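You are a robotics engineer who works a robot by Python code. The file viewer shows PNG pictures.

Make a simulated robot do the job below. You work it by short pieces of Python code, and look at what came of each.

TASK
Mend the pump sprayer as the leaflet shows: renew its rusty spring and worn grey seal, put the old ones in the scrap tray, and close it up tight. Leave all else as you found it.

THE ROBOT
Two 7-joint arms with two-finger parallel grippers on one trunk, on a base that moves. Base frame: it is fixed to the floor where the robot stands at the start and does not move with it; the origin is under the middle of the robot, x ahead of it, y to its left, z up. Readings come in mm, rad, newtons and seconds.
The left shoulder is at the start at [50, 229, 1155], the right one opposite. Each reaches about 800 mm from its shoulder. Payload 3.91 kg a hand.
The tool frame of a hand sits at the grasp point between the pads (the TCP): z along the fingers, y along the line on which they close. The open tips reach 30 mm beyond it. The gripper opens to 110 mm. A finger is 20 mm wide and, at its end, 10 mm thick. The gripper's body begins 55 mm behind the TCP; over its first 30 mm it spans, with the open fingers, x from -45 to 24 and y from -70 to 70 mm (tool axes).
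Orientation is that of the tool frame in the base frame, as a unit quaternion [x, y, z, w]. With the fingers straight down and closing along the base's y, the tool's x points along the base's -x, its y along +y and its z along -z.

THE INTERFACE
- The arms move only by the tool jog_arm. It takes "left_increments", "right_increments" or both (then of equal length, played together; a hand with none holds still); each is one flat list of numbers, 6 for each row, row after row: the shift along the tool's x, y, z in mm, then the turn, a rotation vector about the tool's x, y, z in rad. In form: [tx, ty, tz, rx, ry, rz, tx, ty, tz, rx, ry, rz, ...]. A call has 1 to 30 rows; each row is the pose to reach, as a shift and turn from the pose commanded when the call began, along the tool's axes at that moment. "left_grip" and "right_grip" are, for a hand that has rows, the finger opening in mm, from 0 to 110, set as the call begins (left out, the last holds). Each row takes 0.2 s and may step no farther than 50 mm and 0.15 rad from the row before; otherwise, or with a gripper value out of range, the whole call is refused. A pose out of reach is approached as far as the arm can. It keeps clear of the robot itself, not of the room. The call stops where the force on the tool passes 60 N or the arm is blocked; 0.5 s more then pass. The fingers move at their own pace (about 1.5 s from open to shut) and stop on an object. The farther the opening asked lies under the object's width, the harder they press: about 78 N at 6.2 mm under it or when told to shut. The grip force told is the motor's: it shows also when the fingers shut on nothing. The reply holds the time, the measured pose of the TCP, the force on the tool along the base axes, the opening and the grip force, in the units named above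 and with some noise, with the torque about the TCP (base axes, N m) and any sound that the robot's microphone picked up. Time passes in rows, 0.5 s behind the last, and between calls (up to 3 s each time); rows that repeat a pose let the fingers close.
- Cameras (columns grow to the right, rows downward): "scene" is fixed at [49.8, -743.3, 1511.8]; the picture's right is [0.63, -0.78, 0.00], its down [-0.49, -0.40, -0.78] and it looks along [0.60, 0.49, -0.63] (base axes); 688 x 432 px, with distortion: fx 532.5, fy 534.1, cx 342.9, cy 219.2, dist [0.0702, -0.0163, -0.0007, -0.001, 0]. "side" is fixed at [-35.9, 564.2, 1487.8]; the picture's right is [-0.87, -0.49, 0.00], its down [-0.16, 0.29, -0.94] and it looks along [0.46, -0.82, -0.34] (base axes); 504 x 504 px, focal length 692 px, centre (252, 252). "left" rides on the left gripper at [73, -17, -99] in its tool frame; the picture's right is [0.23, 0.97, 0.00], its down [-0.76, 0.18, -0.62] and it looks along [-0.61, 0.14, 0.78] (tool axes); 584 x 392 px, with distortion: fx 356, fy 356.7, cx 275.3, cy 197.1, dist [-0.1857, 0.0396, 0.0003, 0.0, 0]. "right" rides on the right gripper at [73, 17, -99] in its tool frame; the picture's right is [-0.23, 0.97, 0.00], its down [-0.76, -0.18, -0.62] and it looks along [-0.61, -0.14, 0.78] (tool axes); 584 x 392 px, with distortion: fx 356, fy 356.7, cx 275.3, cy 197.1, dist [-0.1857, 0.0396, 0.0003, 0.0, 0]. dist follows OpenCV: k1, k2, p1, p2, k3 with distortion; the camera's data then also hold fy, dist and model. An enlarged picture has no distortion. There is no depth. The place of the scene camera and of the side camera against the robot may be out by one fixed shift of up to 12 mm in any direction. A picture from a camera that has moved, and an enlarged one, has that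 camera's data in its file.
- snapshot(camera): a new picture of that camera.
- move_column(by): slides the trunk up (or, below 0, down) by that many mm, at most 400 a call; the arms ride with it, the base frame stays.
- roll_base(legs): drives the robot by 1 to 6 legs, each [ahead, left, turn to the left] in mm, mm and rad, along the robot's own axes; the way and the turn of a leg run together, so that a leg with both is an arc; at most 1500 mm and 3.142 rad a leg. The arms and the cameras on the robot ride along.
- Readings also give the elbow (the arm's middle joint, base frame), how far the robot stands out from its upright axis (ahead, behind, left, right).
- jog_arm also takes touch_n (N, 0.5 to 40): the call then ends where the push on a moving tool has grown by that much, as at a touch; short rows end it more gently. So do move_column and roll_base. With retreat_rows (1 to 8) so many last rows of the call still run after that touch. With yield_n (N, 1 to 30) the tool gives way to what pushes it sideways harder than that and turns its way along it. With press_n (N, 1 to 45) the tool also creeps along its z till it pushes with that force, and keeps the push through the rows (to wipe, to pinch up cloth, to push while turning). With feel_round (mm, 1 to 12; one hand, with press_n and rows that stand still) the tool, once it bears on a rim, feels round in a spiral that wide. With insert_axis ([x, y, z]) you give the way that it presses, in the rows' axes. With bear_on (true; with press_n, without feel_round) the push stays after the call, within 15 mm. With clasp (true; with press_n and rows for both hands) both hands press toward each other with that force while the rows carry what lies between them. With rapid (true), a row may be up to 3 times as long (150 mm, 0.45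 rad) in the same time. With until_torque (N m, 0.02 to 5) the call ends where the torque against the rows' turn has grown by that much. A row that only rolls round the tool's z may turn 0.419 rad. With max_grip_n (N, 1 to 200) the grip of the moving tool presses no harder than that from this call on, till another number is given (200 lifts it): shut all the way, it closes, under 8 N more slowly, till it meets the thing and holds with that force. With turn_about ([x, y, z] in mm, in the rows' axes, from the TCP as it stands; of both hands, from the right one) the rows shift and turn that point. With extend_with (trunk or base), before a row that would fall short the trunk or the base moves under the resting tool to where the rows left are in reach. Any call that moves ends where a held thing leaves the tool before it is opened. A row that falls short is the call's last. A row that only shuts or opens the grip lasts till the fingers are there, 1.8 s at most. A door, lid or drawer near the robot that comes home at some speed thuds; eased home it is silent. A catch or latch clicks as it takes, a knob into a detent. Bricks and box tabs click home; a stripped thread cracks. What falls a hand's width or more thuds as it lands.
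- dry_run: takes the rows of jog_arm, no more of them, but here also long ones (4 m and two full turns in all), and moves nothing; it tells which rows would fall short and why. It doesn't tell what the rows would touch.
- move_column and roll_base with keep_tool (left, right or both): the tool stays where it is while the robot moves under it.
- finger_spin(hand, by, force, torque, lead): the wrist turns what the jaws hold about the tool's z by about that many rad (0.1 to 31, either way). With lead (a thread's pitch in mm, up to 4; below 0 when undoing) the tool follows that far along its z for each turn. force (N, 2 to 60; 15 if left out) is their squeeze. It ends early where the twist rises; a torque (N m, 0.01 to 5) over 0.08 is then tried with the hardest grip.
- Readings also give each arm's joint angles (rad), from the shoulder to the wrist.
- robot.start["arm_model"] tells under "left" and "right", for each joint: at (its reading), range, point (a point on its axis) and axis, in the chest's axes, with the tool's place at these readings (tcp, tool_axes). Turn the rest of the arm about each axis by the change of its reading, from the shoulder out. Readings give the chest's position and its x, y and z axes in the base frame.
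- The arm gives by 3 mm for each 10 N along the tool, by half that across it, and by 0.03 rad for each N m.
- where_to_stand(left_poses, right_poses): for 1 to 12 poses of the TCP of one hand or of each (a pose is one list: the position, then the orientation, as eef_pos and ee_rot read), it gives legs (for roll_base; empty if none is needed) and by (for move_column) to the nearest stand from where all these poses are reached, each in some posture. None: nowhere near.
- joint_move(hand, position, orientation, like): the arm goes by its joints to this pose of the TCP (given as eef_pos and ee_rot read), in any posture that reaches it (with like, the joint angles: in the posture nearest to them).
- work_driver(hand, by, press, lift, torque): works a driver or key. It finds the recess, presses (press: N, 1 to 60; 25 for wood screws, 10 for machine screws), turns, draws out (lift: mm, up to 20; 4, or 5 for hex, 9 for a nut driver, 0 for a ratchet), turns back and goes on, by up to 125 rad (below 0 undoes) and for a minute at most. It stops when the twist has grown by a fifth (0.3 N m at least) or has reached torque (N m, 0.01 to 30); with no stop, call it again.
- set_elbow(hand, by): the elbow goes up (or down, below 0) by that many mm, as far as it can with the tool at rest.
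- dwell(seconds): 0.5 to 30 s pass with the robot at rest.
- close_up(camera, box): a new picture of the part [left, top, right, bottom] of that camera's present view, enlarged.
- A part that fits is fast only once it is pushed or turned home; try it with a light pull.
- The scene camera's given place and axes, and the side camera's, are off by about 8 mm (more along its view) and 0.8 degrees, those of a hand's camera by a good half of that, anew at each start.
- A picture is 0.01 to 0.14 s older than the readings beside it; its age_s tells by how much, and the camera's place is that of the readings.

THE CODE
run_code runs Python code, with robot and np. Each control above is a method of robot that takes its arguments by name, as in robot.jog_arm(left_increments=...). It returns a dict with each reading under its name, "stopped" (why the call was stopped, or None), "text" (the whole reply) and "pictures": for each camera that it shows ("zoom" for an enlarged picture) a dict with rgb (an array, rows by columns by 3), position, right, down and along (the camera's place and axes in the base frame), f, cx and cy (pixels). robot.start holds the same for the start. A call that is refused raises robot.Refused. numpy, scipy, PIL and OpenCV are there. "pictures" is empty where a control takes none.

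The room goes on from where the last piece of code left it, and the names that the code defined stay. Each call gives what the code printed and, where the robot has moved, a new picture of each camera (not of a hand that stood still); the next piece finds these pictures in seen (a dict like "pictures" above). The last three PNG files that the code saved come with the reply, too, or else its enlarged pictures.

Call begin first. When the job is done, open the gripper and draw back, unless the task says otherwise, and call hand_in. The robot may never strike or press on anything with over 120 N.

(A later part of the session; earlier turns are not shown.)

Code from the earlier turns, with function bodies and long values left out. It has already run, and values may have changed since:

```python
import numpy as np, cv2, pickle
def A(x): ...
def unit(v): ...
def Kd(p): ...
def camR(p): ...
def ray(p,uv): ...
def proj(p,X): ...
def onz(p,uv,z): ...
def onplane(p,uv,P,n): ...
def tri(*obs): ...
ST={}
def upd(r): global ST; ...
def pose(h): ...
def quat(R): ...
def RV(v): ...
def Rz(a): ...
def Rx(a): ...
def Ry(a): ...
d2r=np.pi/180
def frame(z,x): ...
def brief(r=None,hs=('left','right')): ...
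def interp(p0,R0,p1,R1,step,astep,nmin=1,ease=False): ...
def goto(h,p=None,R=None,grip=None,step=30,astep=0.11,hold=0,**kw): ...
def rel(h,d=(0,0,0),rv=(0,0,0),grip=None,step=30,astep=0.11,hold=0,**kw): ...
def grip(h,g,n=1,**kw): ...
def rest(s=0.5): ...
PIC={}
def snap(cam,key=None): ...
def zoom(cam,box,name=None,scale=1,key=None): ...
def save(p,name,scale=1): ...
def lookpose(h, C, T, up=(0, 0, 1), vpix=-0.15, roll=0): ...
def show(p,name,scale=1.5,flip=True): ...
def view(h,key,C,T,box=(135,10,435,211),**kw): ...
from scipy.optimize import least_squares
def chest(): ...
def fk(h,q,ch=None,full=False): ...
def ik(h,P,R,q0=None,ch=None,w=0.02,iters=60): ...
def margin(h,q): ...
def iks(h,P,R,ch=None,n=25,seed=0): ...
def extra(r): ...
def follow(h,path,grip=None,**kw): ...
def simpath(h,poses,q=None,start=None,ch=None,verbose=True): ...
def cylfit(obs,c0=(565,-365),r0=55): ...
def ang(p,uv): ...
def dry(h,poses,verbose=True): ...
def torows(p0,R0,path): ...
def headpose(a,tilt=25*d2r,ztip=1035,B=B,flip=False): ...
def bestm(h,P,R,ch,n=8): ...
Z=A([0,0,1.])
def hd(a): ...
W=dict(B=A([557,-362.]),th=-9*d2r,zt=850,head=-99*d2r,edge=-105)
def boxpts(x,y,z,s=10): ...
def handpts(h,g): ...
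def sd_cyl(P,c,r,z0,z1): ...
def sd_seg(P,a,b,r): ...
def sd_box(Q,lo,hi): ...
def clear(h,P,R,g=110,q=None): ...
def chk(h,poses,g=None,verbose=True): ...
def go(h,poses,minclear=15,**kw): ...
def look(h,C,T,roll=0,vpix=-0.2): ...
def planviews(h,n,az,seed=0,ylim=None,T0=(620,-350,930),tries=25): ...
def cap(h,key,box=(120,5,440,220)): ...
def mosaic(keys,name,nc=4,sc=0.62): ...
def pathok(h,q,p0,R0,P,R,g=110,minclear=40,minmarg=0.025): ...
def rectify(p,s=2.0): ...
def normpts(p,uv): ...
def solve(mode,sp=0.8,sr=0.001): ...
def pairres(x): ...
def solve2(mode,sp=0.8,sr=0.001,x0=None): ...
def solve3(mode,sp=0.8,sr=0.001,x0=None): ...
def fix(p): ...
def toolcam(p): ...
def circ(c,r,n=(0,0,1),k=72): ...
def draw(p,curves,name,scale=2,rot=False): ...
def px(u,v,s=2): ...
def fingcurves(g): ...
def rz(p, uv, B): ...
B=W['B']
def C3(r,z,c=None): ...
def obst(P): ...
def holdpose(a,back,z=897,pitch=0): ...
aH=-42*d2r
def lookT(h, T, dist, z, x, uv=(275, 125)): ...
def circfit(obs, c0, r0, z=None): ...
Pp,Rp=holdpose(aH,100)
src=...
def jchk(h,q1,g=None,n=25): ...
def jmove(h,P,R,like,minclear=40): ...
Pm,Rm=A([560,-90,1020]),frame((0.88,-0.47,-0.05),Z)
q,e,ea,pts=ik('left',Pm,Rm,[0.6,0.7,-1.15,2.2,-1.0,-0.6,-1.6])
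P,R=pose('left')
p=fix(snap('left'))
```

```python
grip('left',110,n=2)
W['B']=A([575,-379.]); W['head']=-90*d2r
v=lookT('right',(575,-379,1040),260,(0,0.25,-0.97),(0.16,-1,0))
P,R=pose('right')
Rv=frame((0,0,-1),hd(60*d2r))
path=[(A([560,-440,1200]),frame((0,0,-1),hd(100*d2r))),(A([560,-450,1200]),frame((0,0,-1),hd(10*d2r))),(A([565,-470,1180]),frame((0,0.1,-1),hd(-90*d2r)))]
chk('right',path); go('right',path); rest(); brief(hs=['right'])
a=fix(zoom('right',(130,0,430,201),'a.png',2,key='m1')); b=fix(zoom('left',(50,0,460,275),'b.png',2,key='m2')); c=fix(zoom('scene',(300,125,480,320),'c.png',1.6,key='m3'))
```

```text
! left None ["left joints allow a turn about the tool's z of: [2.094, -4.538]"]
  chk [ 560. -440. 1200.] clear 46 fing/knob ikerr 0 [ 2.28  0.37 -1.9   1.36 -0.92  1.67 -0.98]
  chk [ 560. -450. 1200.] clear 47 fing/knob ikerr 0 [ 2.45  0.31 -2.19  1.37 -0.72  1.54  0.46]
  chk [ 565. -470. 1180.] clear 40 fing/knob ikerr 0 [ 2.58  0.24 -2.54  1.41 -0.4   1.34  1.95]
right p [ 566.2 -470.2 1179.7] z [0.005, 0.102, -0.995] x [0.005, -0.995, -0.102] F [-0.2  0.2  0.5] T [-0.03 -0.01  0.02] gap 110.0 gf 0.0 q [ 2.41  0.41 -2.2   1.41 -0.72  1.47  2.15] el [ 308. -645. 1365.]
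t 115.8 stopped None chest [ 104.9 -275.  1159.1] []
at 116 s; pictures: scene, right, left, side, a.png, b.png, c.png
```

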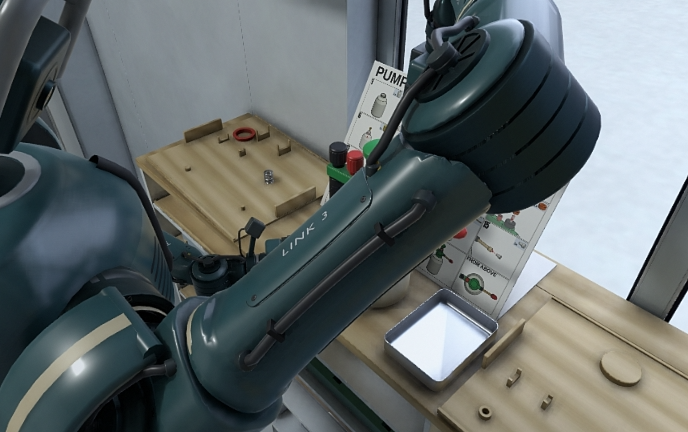

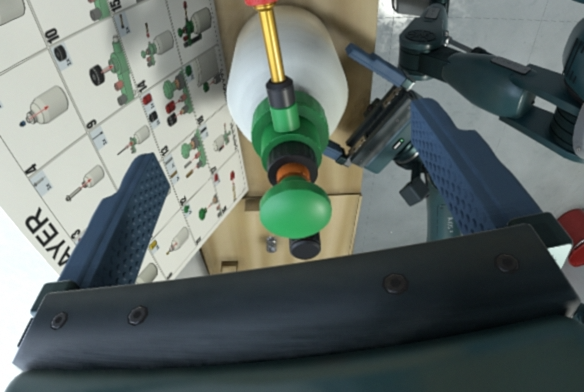

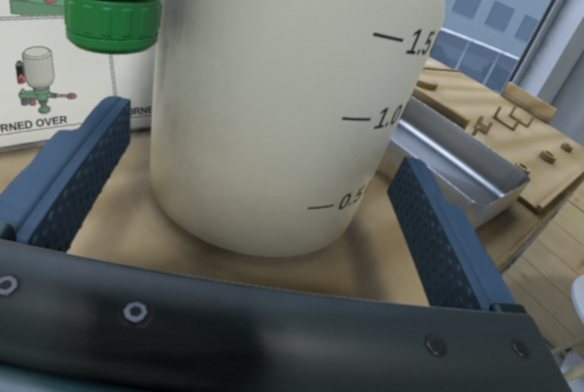

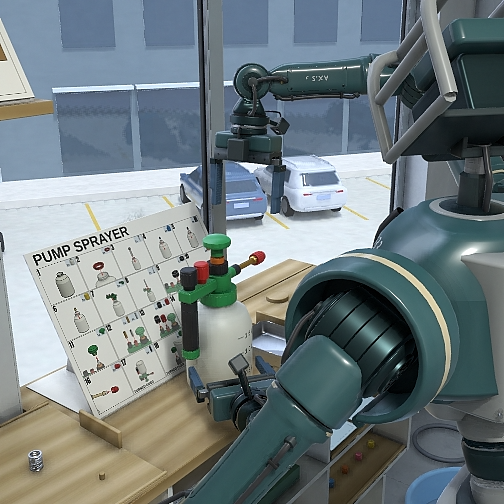

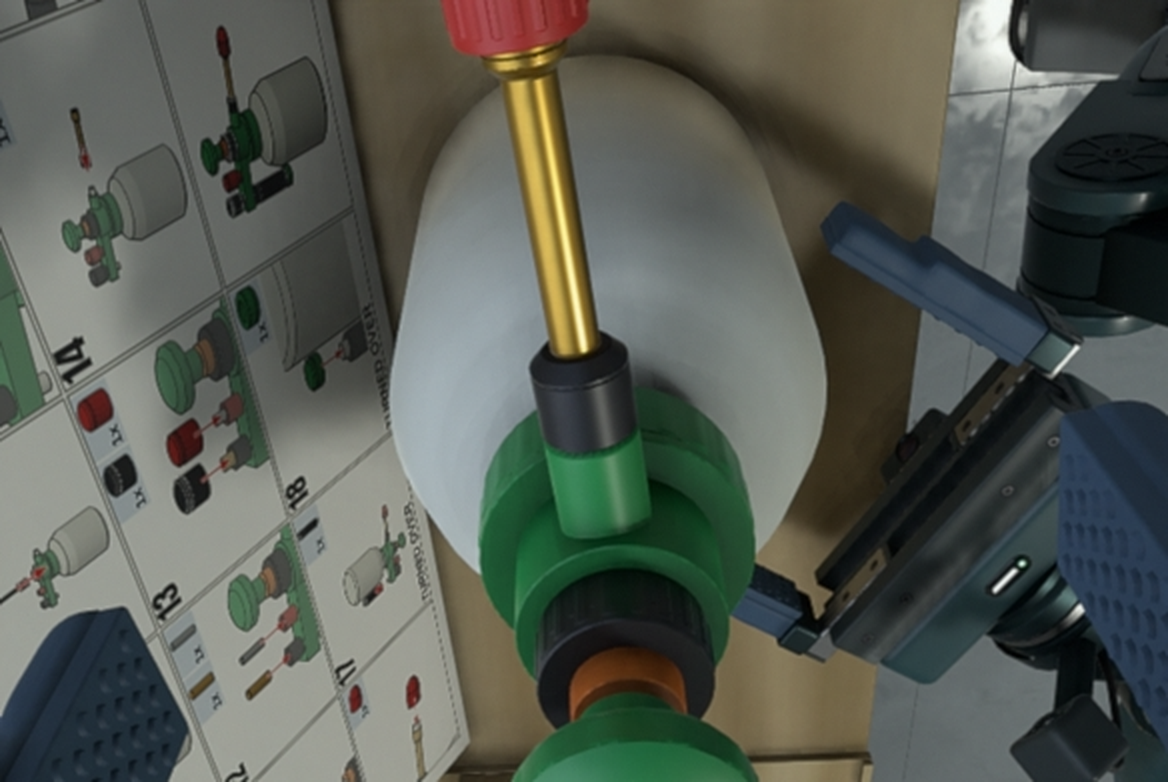

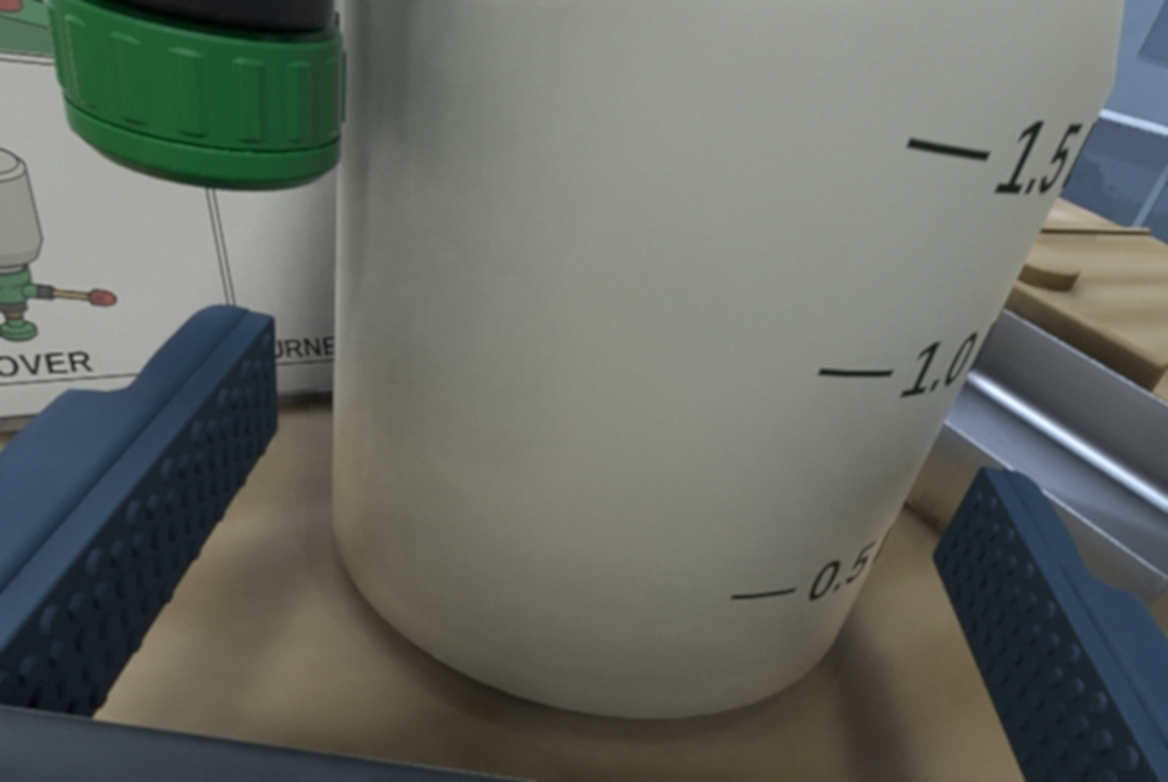

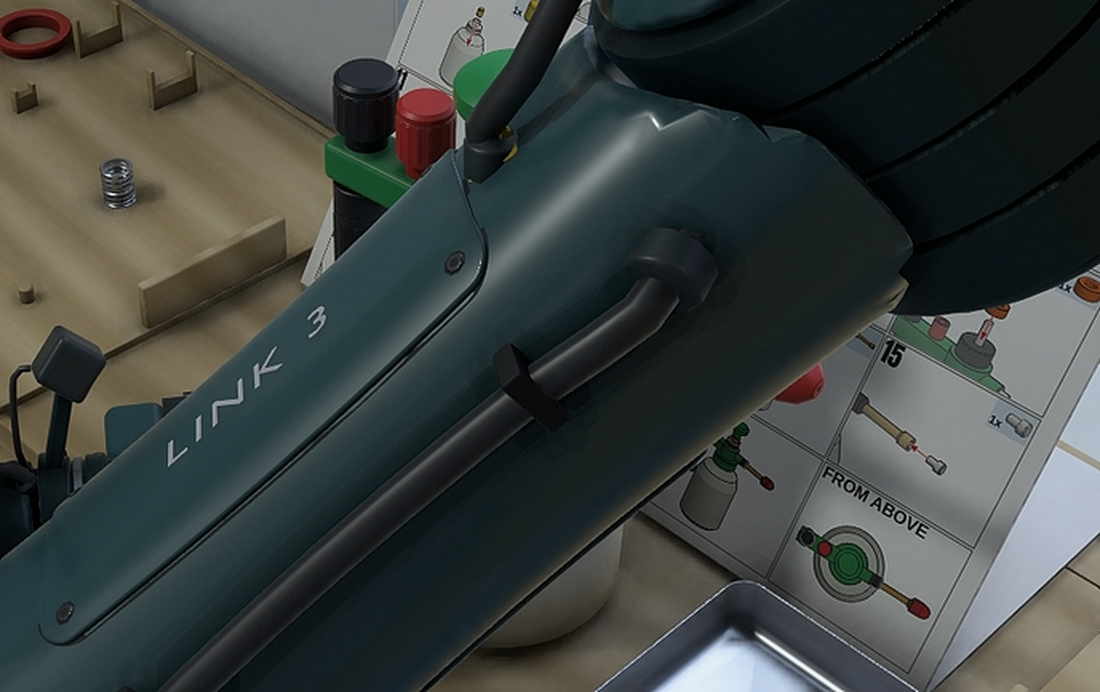

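```python
src=r'''
def axisfit(obs,c0):
    L=[]
    for p,uv,r in obs:
        o,d=ray(p,uv); d2=unit(d[:2]); L.append((o[:2],A([-d2[1],d2[0]]),r))
    s=least_squares(lambda x:[abs((x-o)@n)-r for o,n,r in L],c0); return s.x,A(s.fun)
def extra(r): return [l for l in r['text'].split('\n') if not l.startswith(('left_','right_','t:','trunk travel','robot x','stands out','chest','right joints allow','left joints allow'))]
def grip(h,g,n=1,**kw):
    r=upd(robot.jog_arm(**{h+'_increments':[0.]*6*n,h+'_grip':g},**kw)); ex=extra(r)
    if r['stopped'] or ex: print('  !',h,r['stopped'],ex)
    return r
'''
open('h14.py','w').write(src); exec(src)
obs=[(a,px(412,270),60.1),(a,px(800,285),60.1),(b,px(335,300),60.1),(b,px(334,480),60.1),(b,px(1030,250),60.1),(b,px(900,520),60.1),(a,px(483,500),33),(a,px(750,500),33)]
x,e=axisfit(obs,(575,-379)); print(x,e, np.linalg.norm(x-B))
l1=onz(a,px(531,85),1042.5); l2=onz(a,px(574,340),1042.5); print(l1,l2,np.degrees(np.arctan2(*(l1-l2)[[1,0]])),np.degrees(np.arctan2(l1[1]-x[1],l1[0]-x[0])))
print('table edge',[onz(a,px(*uv),840) for uv in[(958,10),(935,200),(910,410),(870,740)]])
print('leaflet',[onz(a,px(*uv),841) for uv in[(330,10),(470,742)]])
```

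```text
[ 573.33 -382.27] [-0.23 -0.71  0.14 -0.19 -0.29  0.7   0.17  0.24] 21.188672277311312
[ 567.93 -492.44 1042.5 ] [ 570.48 -446.41 1042.5 ] -93.17756856209357 -92.80841506325801
table edge [array([ 451.24, -426.88,  840.  ]), array([ 458.88, -370.62,  840.  ]), array([ 469.25, -292.95,  840.  ]), array([ 492.76, -119.54,  840.  ])]
leaflet [array([ 638.35, -469.32,  841.  ]), array([ 679.93, -162.72,  841.  ])]
at 116 s; pictures: none, as the robot has not moved
```

```python
W['B']=B=x.copy(); W['head']=-93*d2r; W['th']=-7.7*d2r
def Rhead(a): return frame((0,0,-1),hd(a))
W['skip']=()
go('right',[(A([*B,1175]),Rhead(W['head']))],grip=70)
rest(); goto('right',A([*B,1175]),Rhead(W['head'])); 
goto('right',A([*B,1080]),Rhead(W['head']),step=15); rest(); goto('right',A([*B,1079]),Rhead(W['head']))
r=goto('right',A([*B,1063]),Rhead(W['head']),step=1,touch_n=3); rest(); brief(hs=['right'])
save(snap('right'),'a.png',1.5)
```

```text
right p [ 574.9 -381.9 1065.6] z [-0.004, 0.002, -1.0] x [-0.054, -0.999, -0.001] F [-0.6  0.   0.3] T [ 0.    0.02 -0.01] gap 70.0 gf 0.0 q [ 2.25  0.15 -2.24  1.46 -0.79  1.23  2.41] el [ 361. -574. 1340.]
t 124.8 stopped None chest [ 104.9 -275.  1159.1] []
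at 125 s; pictures: scene, right, left, side, a.png
```

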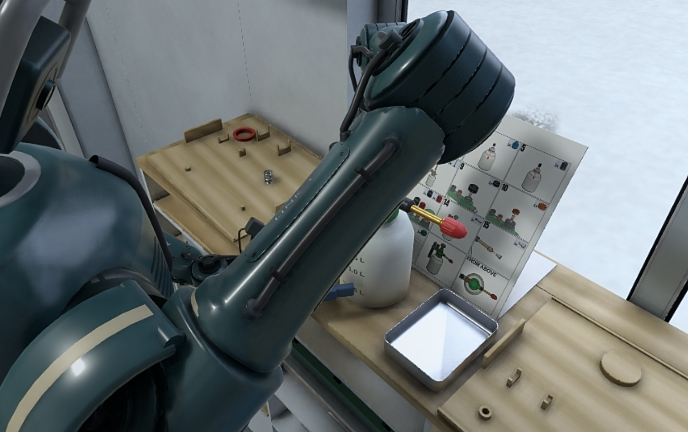

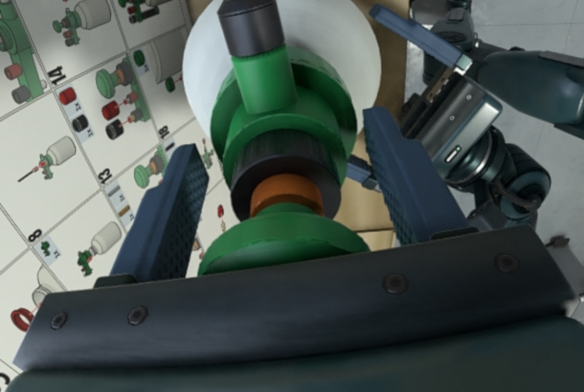

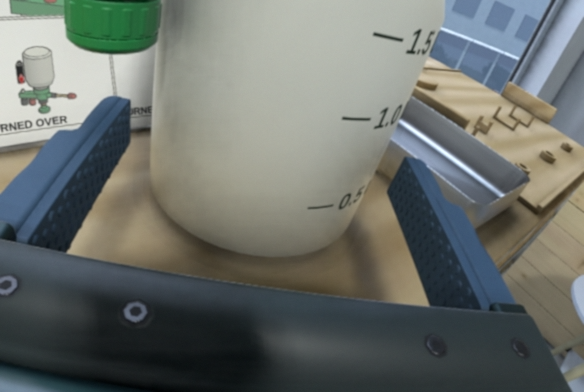

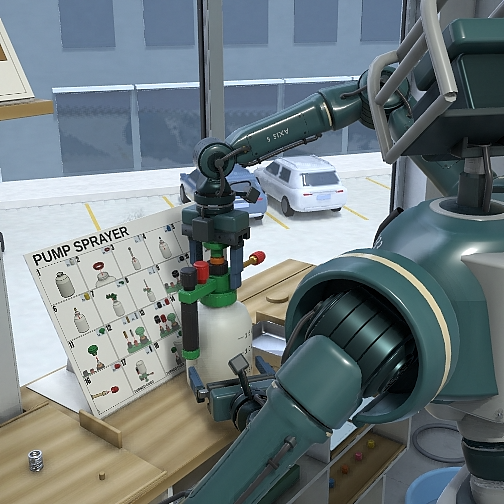

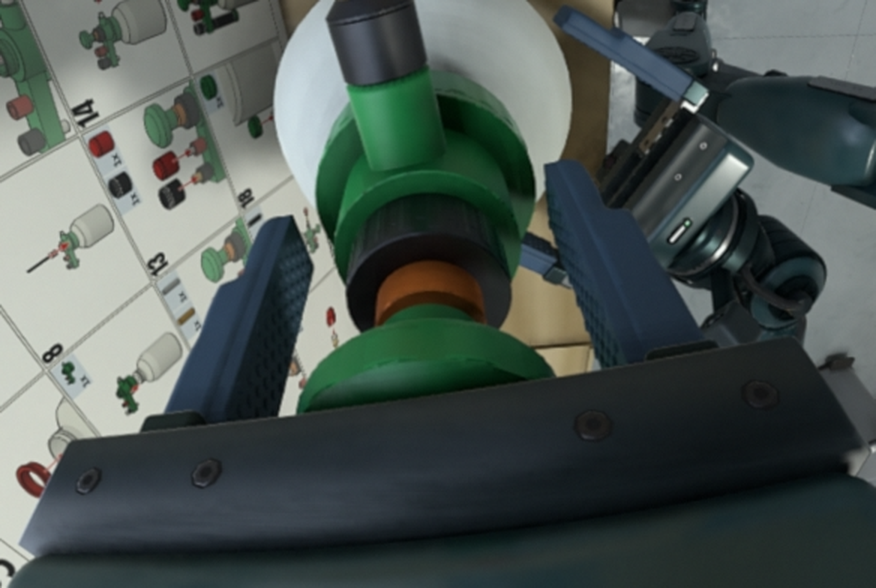

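```python
z=zoom('right',(170,30,410,191)); t=toolcam(z); P,R=pose('right')
ax=R.T@(A([*B,1055])-P); print(ax)
def CT(r,zz,c=(0,0)): return circ([c[0],c[1],zz],r)
draw(t,[CT(23.6,ax[2],ax[:2]),CT(33,ax[2]+27,ax[:2]),CT(19.1,ax[2]-18,ax[:2]),CT(33,ax[2]+50,ax[:2])],'a.png',2)
```

```text
[ 0.47  1.5  10.61]
at 125 s; pictures: a.png
```

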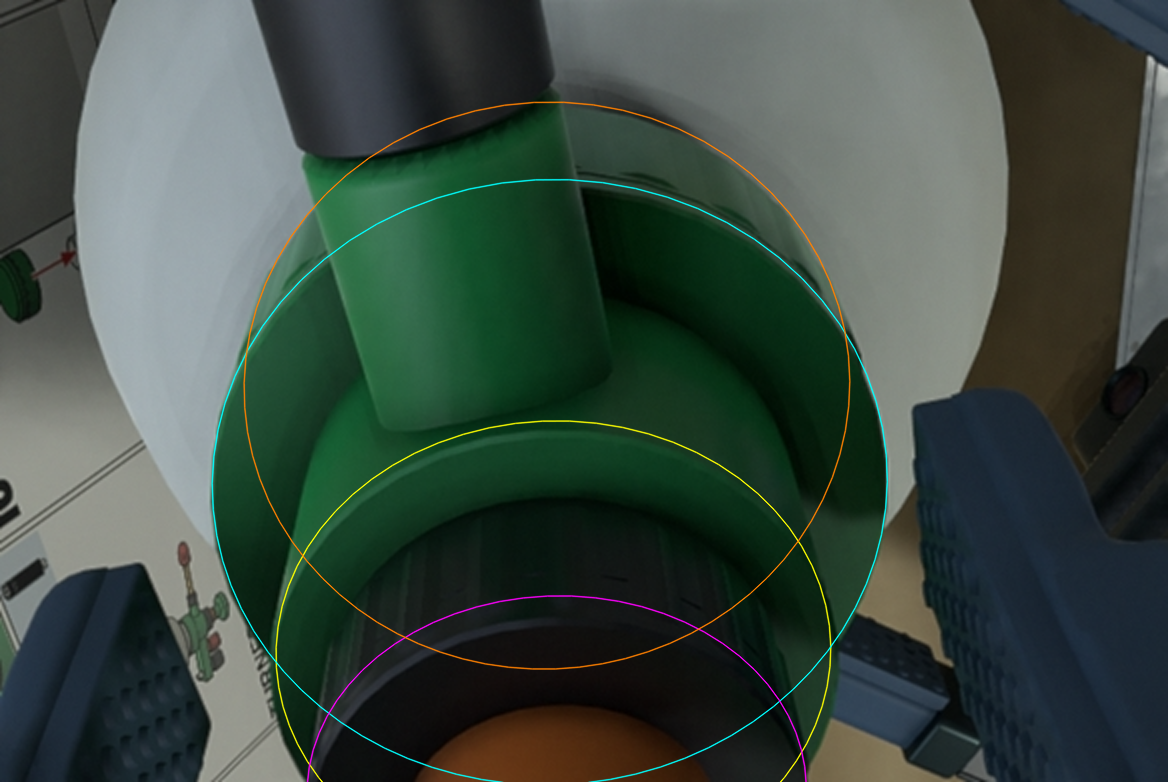

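```python
src=r'''
def tj(h,rows,grip=None,**kw):
    a={h+'_increments':[float(x) for r in rows for x in r]}
    if grip is not None: a[h+'_grip']=grip
    r=upd(robot.jog_arm(**a,**kw)); ex=extra(r)
    if r['stopped'] or ex: print('  !',h,r['stopped'],ex)
    return r
def tmove(h,d=(0,0,0),rv=(0,0,0),n=1,hold=0,grip=None,**kw):
    v=np.r_[A(d),A(rv)]; return tj(h,[v*(i+1)/n for i in range(n)]+[v]*hold,grip,**kw)
def azim(h): R=pose(h)[1]; return np.degrees(np.arctan2(R[1,0],R[0,0]))
def st(h,tag=''):
    print(tag,h[0],'p',A(ST[h+'_eef_pos']),'az %.1f'%azim(h),'F',A(ST[h+'_force']),'T',A(ST[h+'_wrist_torque']),'gap',ST[h+'_finger_gap'],'gf',ST[h+'_gripper_force'],'q7',ST[h+'_joint angles'][6])
'''
open('h15.py','w').write(src); exec(src)
tmove('right',(0,1.4,0),hold=1); 
grip('right',52,n=2); grip('right',0,n=6,max_grip_n=20); rest(); st('right')
grip('right',0,n=4,max_grip_n=200); rest(); st('right')
PIC['Lref']=snap('left')
for i in range(3):
    tmove('right',(0,0,2),n=2,hold=2); st('right')
```

```text
r p [ 572.9 -383.  1064.3] az -93.1 F [ 0.5  1.1 -0.1] T [-0.02  0.01  0.03] gap 47.6 gf 13.3 q7 2.414
 r p [ 572.9 -383.  1064.3] az -93.1 F [ 0.9 -0.5  0.3] T [ 0.03 -0.01  0.  ] gap 46.9 gf 74.1 q7 2.414
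 r p [ 572.9 -382.9 1064.3] az -93.1 F [0.  0.6 6.8] T [-0.06  0.16  0.01] gap 46.9 gf 74.0 q7 2.414
 r p [ 573.  -382.8 1064.3] az -93.1 F [-2.4 -1.5  9.2] T [-0.11  0.11 -0.01] gap 46.9 gf 73.7 q7 2.412
 r p [ 572.9 -382.8 1064.3] az -93.1 F [ 0.  -1.9 13. ] T [-0.1   0.18 -0.01] gap 46.9 gf 73.7 q7 2.414
at 133 s; pictures: scene, right, left, side
```

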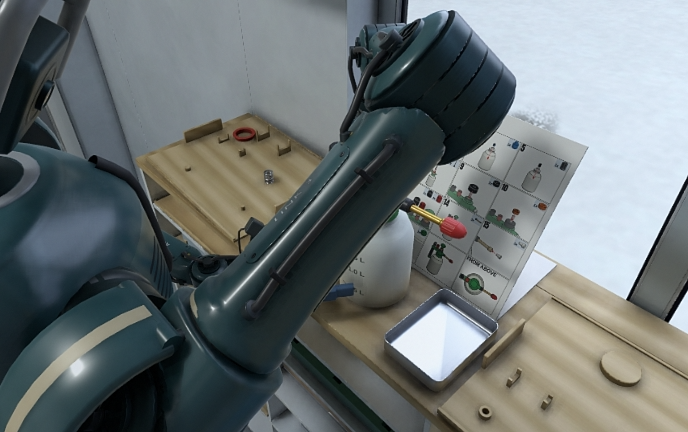

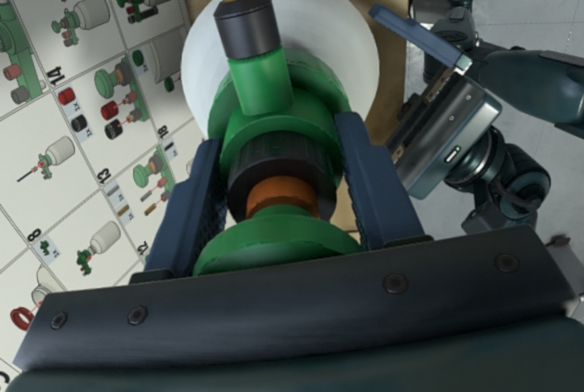

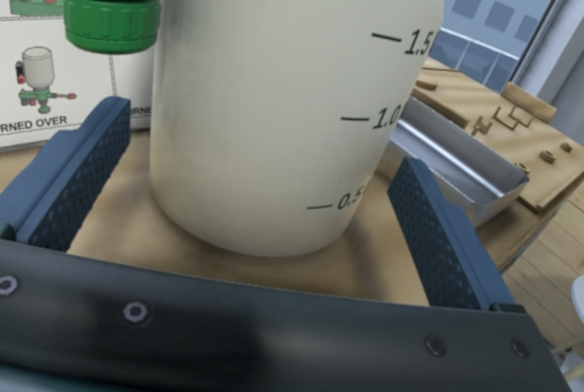

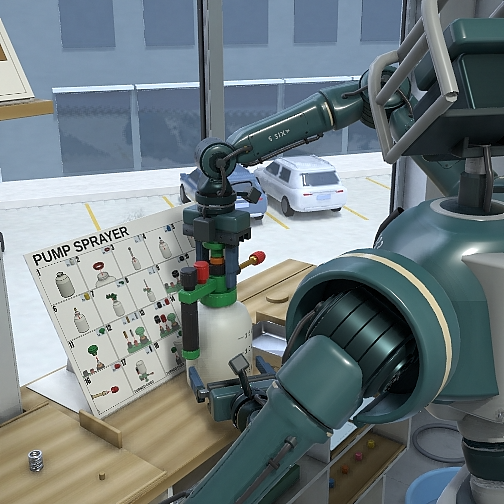

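```python
src=r'''
def unwrap(p,B=None,az=(100,260),zr=(870,965)):
    B=W['B'] if B is None else B
    aa=np.arange(az[0],az[1],0.25)*d2r; zz=np.arange(zr[1],zr[0],-0.3); AA,ZZ=np.meshgrid(aa,zz)
    P=np.stack([B[0]+60*np.cos(AA),B[1]+60*np.sin(AA),ZZ],-1)
    uv=proj(p,P.reshape(-1,3)).reshape(*AA.shape,2).astype(np.float32)
    im=cv2.remap(p['rgb'],uv[...,0],uv[...,1],cv2.INTER_CUBIC)
    n=np.stack([np.cos(AA),np.sin(AA),0*AA],-1); v=p['position']-P; vis=(n*v).sum(-1)/np.linalg.norm(v,axis=-1)>0.15
    im[~vis]=0; return im
def hp(im):
    g=cv2.cvtColor(im,cv2.COLOR_RGB2GRAY).astype(np.float32); m=cv2.erode((g>0).astype(np.uint8),np.ones((15,15)))
    return np.maximum(cv2.medianBlur(g.astype(np.uint8),15)-g-6,0)*m
def bturn(p,ref):
    a=hp(unwrap(p)); b=ref; best=max(((float((np.roll(a,(-dy,-dx),(0,1))*b).sum()),dx,dy) for dx in range(-200,201) for dy in (-4,0,4)))
    return best[1]*0.25
'''
open('h16.py','w').write(src); exec(src)
u0=unwrap(fix(snap('left'))); REF=hp(u0); save(u0,'a.png')
tj('right',[[0]*6]*4,press_n=35,bear_on=True); st('right')
for i in range(5):
    tmove('right',rv=(0,0,-0.03),n=2,hold=2,press_n=35,bear_on=True); st('right',bturn(fix(snap('left')),REF))
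```

```text
r p [ 572.8 -382.7 1064.2] az -93.1 F [-1.4 -3.4 35.3] T [-0.22  0.47  0.07] gap 46.9 gf 73.7 q7 2.41
1.5 r p [ 573.1 -382.9 1063.7] az -92.5 F [-0.3 -3.  35.2] T [-0.19  0.53 -0.44] gap 46.9 gf 74.3 q7 2.402
1.5 r p [ 572.3 -381.2 1064.4] az -90.6 F [ 0.5  0.4 35.6] T [-0.22  0.56 -0.43] gap 46.9 gf 74.0 q7 2.374
3.0 r p [ 572.  -380.8 1064.4] az -89.4 F [-0.6  0.9 35.4] T [-0.23  0.56 -0.49] gap 46.9 gf 74.5 q7 2.353
5.5 r p [ 573.4 -379.4 1065.1] az -87.7 F [ 0.5  0.1 35. ] T [-0.21  0.54 -0.56] gap 46.9 gf 73.7 q7 2.327
9.25 r p [ 573.1 -379.5 1065.1] az -85.8 F [-1.6  2.1 34.8] T [-0.24  0.53 -0.56] gap 46.9 gf 73.8 q7 2.299
at 139 s; pictures: scene, right, left, side, a.png
```

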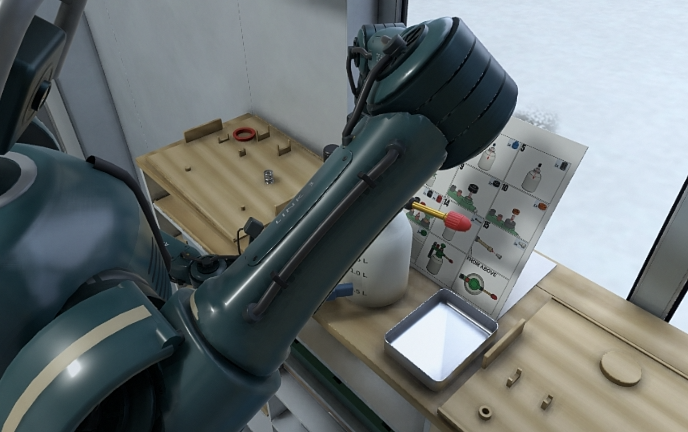

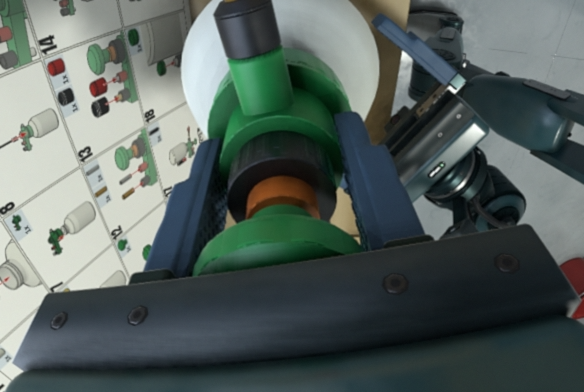

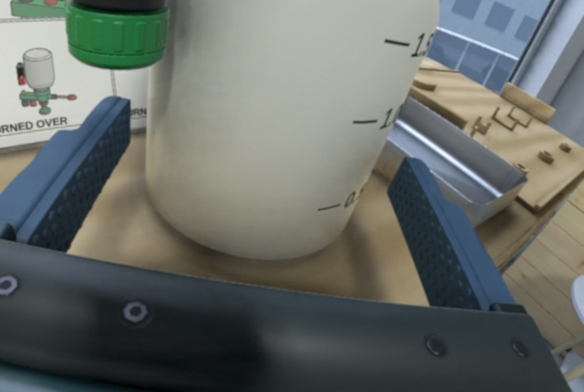

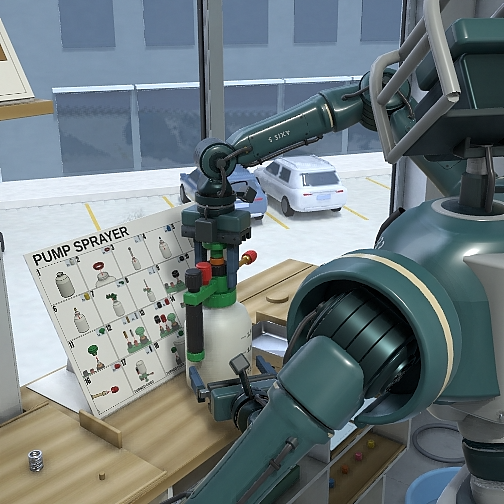

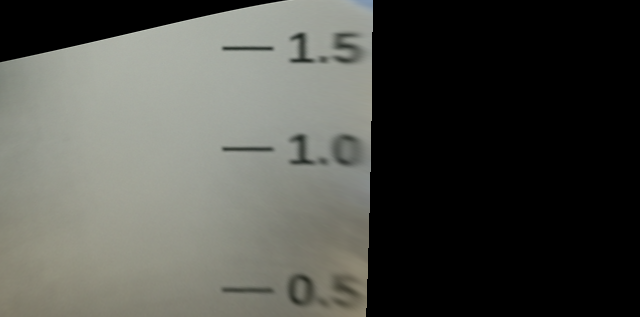

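```python
tmove('right',(0,0,-6),n=3,hold=1); st('right')
P,R=pose('left'); goto('left',P-R[:,2]*55+Z*10,R,step=15)
rest(); st('right')
P,R=pose('right'); goto('right',A([P[0],P[1],1072]),Rhead(azim('right')*d2r),step=2,hold=1); rest(2); st('right')
brief()
```

```text
r p [ 573.2 -379.5 1065.1] az -85.2 F [-2.8  1.2 24.1] T [-0.19  0.34 -0.41] gap 46.9 gf 74.1 q7 2.293
 r p [ 573.2 -379.6 1065.1] az -85.2 F [-2.4  0.8 24.5] T [-0.12  0.32 -0.28] gap 46.9 gf 73.9 q7 2.288
 r p [ 573.4 -379.8 1065.1] az -84.6 F [-1.6  1.7 10.6] T [ 0.16  0.3  -0.1 ] gap 46.9 gf 73.8 q7 2.283
left p [ 475.3 -294.1  907.2] z [0.743, -0.669, -0.001] x [-0.001, -0.001, 1.0] F [-0.6  0.5  0.5] T [-0.02  0.    0.02] gap 109.9 gf 0.0 q [ 0.41  0.78 -1.39  2.2  -1.11 -0.8  -1.48] el [313. 132. 945.]
right p [ 573.4 -379.8 1065.1] z [-0.002, 0.007, -1.0] x [0.093, -0.996, -0.007] F [-1.6  1.7 10.6] T [ 0.16  0.3  -0.1 ] gap 46.9 gf 73.8 q [ 2.23  0.17 -2.21  1.47 -0.82  1.24  2.28] el [ 363. -580. 1339.]
t 144.5 stopped None chest [ 105.3 -274.  1157.7] []
at 145 s; pictures: scene, left, side
```

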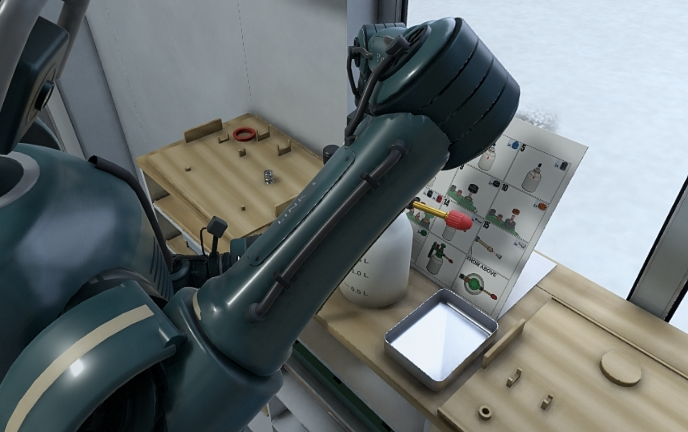

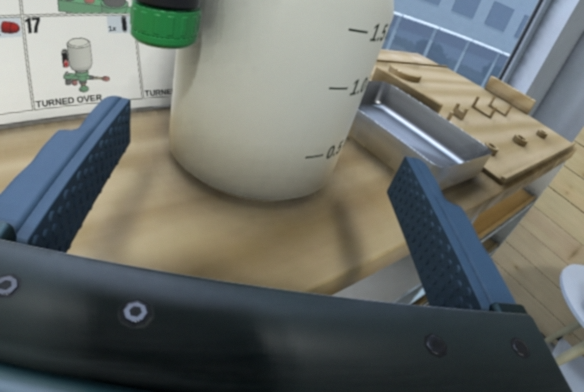

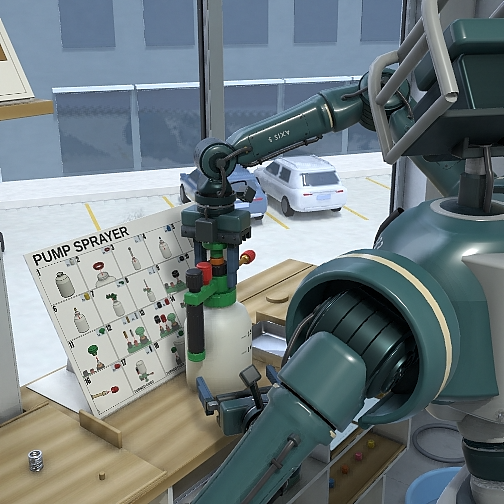

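```python
tmove('right',(0,0,-12),n=6,hold=2); rest(2); st('right'); brief(hs=['right'])
P,R=pose('right'); goto('right',A([562,-366,1073]),Rhead(-84.5*d2r),step=4,hold=1); rest(1); brief(hs=['right'])
```

```text
r p [ 573.3 -382.1 1069.3] az -84.5 F [ 0.1  0.4 -4.5] T [-0.08 -0.02  0.01] gap 46.9 gf 74.2 q7 2.281
right p [ 573.3 -382.1 1069.3] z [0.003, -0.003, -1.0] x [0.096, -0.995, 0.003] F [ 0.1  0.4 -4.5] T [-0.08 -0.02  0.01] gap 46.9 gf 74.2 q [ 2.24  0.16 -2.2   1.47 -0.82  1.25  2.28] el [ 362. -581. 1341.]
t 148.2 stopped None chest [ 107.  -274.2 1158.3] []
right p [ 560.8 -366.1 1074.5] z [-0.003, 0.003, -1.0] x [0.096, -0.995, -0.003] F [ 0.8  0.7 -5.5] T [-0.01 -0.02 -0.02] gap 46.9 gf 74.0 q [ 2.26  0.15 -2.18  1.49 -0.8   1.25  2.32] el [ 360. -575. 1346.]
t 151.6 stopped None chest [ 107.  -274.2 1158.3] []
at 152 s; pictures: scene, right, left, side
```

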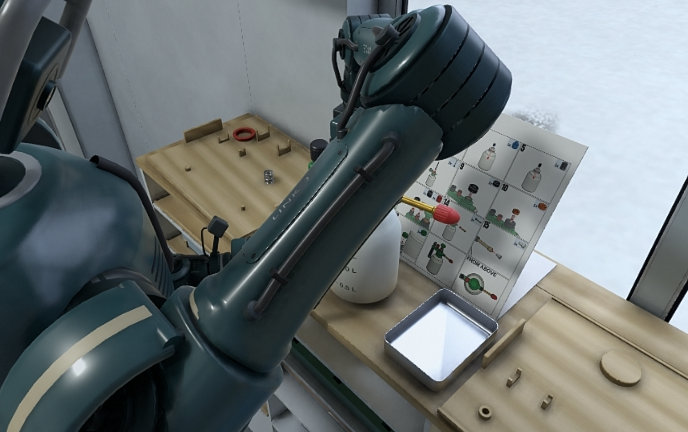

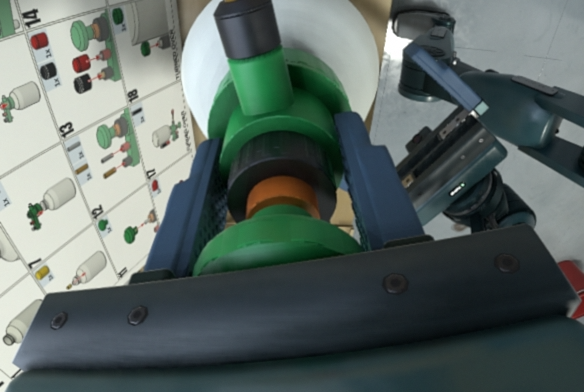

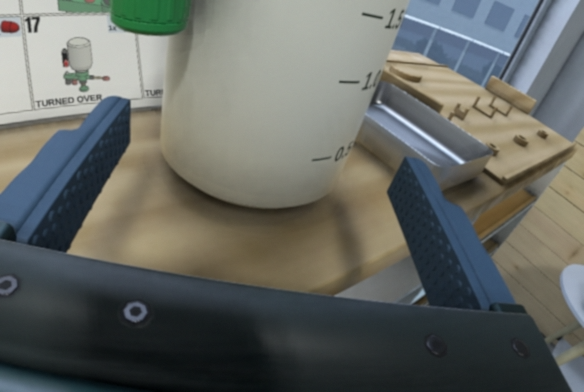

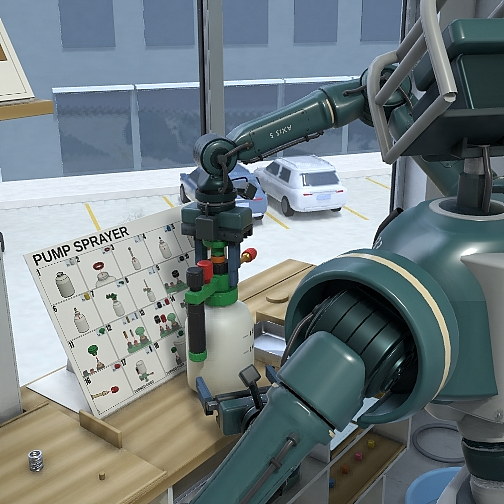

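```python
tmove('right',rv=(0,0,-(70+84.5)*d2r),n=24,hold=1); rest(); brief(hs=['right'])
goto('right',A([560,-365.8,1070]),Rhead(70*d2r),step=4,hold=1); rest(); brief(hs=['right'])
tmove('right',(0,0,10),n=10,touch_n=6); rest(); brief(hs=['right'])
W['B']=B=pose('right')[0][:2]; W['head']=azim('right')*d2r
go('left',[holdpose(aH,125,z=950),holdpose(aH,125,z=990)],minclear=10); rest(); brief(hs=['left'])
p=fix(zoom('left',(100,0,480,255),key='sh')); draw(p,[C3(60,962),C3(47,995),C3(33,1005),C3(53.5,979)],'a.png',2)
```

```text
right p [ 560.7 -365.2 1075.2] z [-0.003, 0.0, -1.0] x [0.345, 0.938, -0.0] F [ 0.8 -0.5 -5.6] T [0.03 0.01 0.  ] gap 46.9 gf 74.2 q [ 1.99  0.27 -1.8   1.5  -1.16  1.5  -0.19] el [ 387. -614. 1281.]
t 157.3 stopped None chest [ 106.6 -274.3 1160.4] []
right p [ 561.  -367.4 1070.4] z [-0.001, 0.002, -1.0] x [0.341, 0.94, 0.001] F [-0.8 -0.4 -4.8] T [ 0.05 -0.04 -0.02] gap 46.9 gf 74.3 q [ 1.98  0.27 -1.8   1.51 -1.17  1.49 -0.2 ] el [ 393. -613. 1275.]
t 158.9 stopped None chest [ 106.6 -274.3 1160.4] []
  ! right stopped in row 8 (right hand): the force on the tool changed by as much as was asked; the commanded pose now lies on the row's line, as far along as the tool got ["stopped in row 8 (right hand): the force on the tool changed by as much as was asked; the commanded pose now lies on the row's line, as far along as the tool got"]
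right p [ 561.2 -365.8 1065.6] z [-0.001, 0.002, -1.0] x [0.339, 0.941, 0.001] F [ 0.2  0.6 -2.1] T [-0.03 -0.04  0.01] gap 46.9 gf 74.5 q [ 1.97  0.27 -1.8   1.51 -1.18  1.48 -0.19] el [ 392. -615. 1275.]
t 161.6 stopped None chest [ 106.5 -274.2 1160.4] []
left p [ 467.5 -281.1  989.7] z [0.75, -0.661, -0.001] x [0.001, -0.0, 1.0] F [-0.9 -0.4  0.1] T [0.   0.01 0.01] gap 109.9 gf 0.1 q [ 0.5   0.84 -1.35  2.47 -0.81 -0.91 -1.73] el [331. 143. 970.]
t 164.3 stopped None chest [ 106.5 -274.2 1160.4] []
at 164 s; pictures: scene, right, left, side, a.png
```

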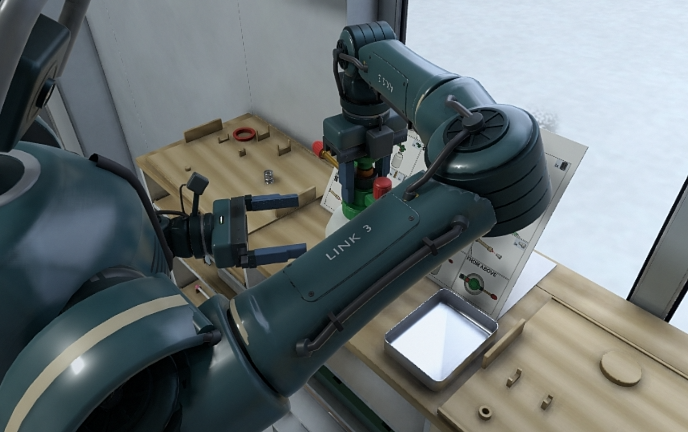

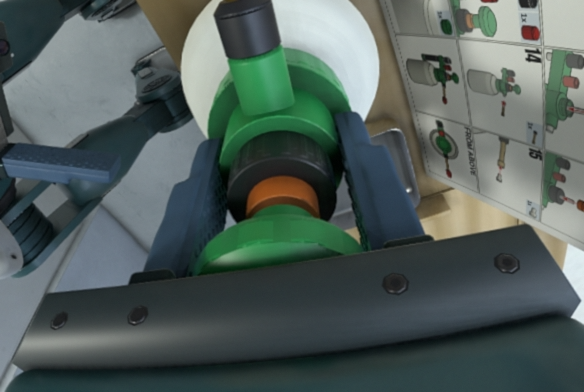

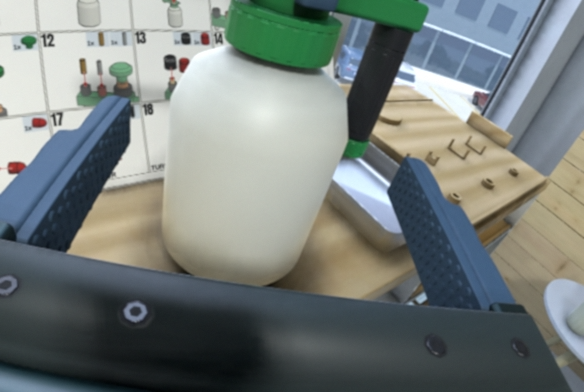

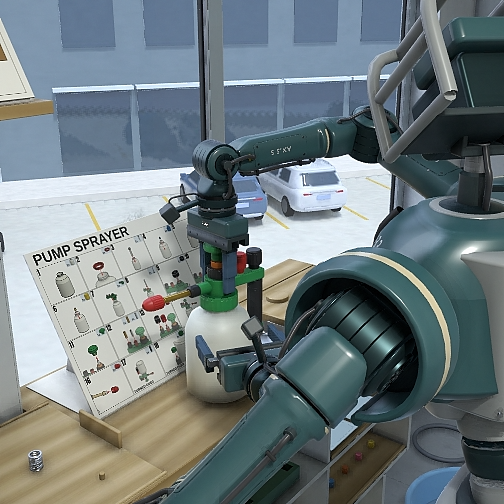

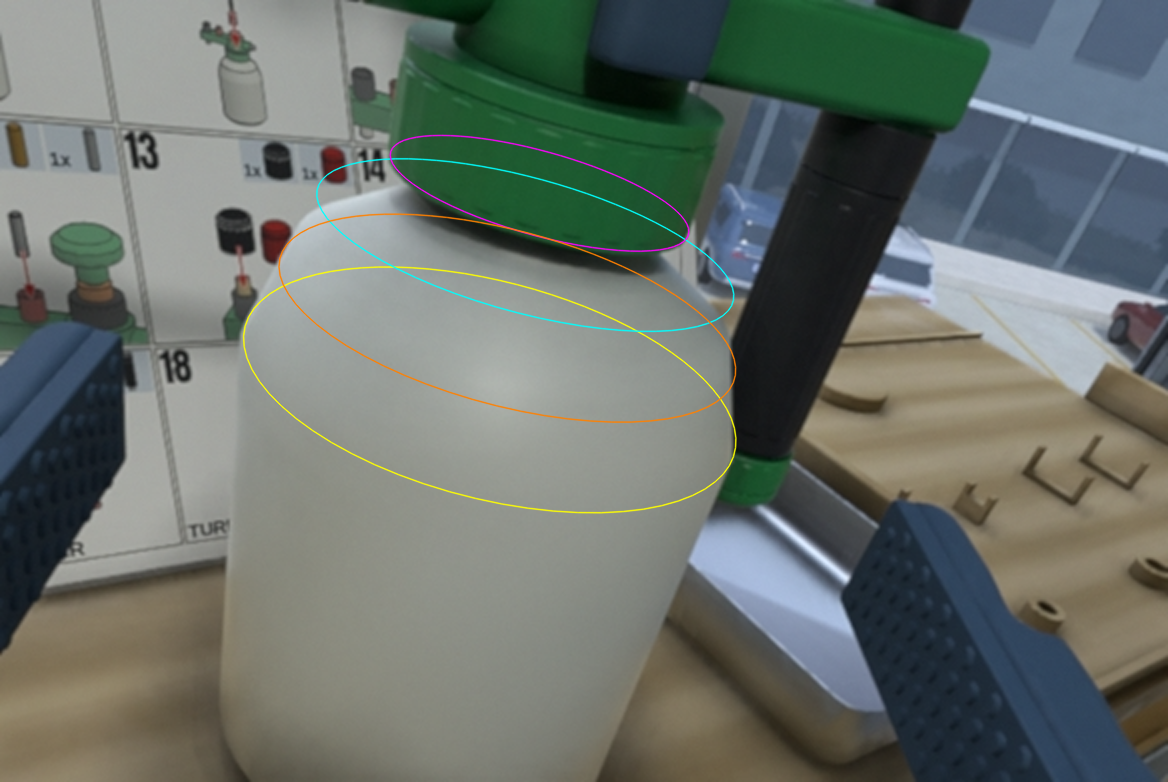

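```python
tmove('right',(0,0,4),n=2,hold=1); st('right')
B=W['B']=A([560.6,-365.8])
goto('left',*holdpose(aH,70,z=991),step=15); rest(); goto('left',*holdpose(aH,66,z=991)); rest()
P,R=pose('left'); print('axis in tool',R.T@(A([*B,P[2]])-P))
goto('left',*holdpose(aH,23,z=991),step=3,touch_n=3); rest(); brief()
P,R=pose('left'); print('axis in tool',R.T@(A([*B,P[2]])-P))
```

```text
r p [ 560.2 -365.1 1065.9] az 70.2 F [1.5 0.1 5.9] T [-0.14 -0.01  0.05] gap 46.9 gf 74.0 q7 -0.19
axis in tool [-0.07  1.1  64.93]
left p [ 543.  -350.4  991.6] z [0.746, -0.666, 0.003] x [-0.005, -0.001, 1.0] F [ 0.  -0.2  0.5] T [-0.02 -0.03  0.  ] gap 109.9 gf 0.1 q [ 0.69  0.6  -1.3   2.17 -0.61 -0.84 -1.78] el [384.  76. 957.]
right p [ 560.  -365.3 1065.9] z [0.003, -0.0, -1.0] x [0.339, 0.941, 0.0] F [2.3 0.6 5. ] T [-0.05  0.    0.02] gap 46.9 gf 74.3 q [ 1.97  0.27 -1.8   1.52 -1.18  1.48 -0.19] el [ 389. -617. 1272.]
t 171.7 stopped None chest [ 106.1 -274.1 1160.4] []
axis in tool [-0.07 -0.24 23.39]
at 172 s; pictures: scene, left, side
```

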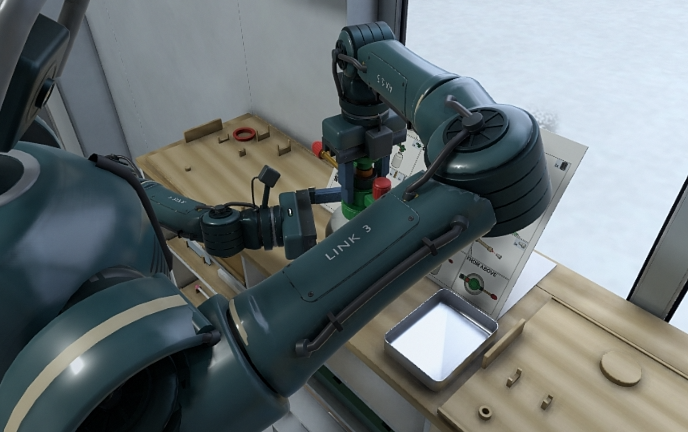

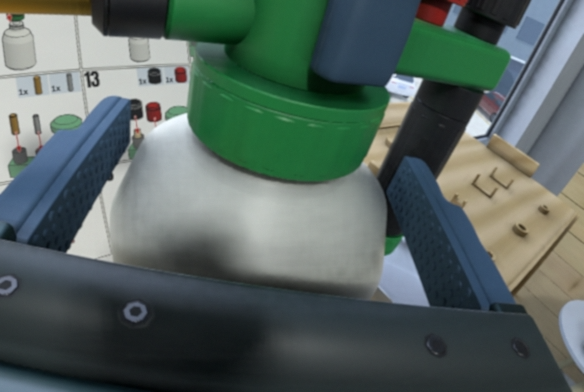

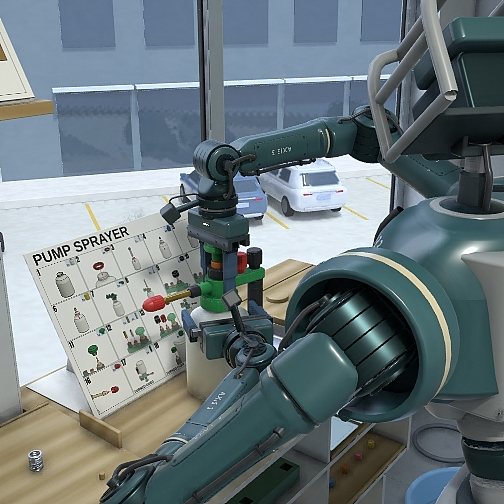

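```python
for f in (15,30,50):
    grip('left',90,n=6,max_grip_n=f); rest(); st('left',f); st('right')
```

```text
15 l p [ 542.8 -350.3  991.7] az 95.6 F [-0.5 -0.5 -0.4] T [ 0.06 -0.03  0.  ] gap 103.0 gf 16.3 q7 -1.782
 r p [ 560.  -365.2 1065.8] az 70.2 F [1.6 1.4 4.1] T [-0.12  0.04  0.03] gap 46.9 gf 74.4 q7 -0.19
30 l p [ 542.7 -350.3  991.6] az 69.0 F [ 1.5 -0.1  0.2] T [0.02 0.02 0.02] gap 102.9 gf 29.0 q7 -1.782
 r p [ 559.9 -365.2 1065.8] az 70.2 F [0.9 0.9 4.6] T [-0.1   0.01  0.03] gap 46.9 gf 74.1 q7 -0.19
50 l p [ 542.7 -350.3  992.2] az 114.0 F [0.2 0.8 2.4] T [-0.02 -0.03  0.01] gap 102.1 gf 41.7 q7 -1.78
 r p [ 559.9 -365.1 1065.8] az 70.2 F [1.7 1.7 4.4] T [-0.13  0.04  0.  ] gap 46.9 gf 74.0 q7 -0.19
at 178 s; pictures: scene, left, side
```

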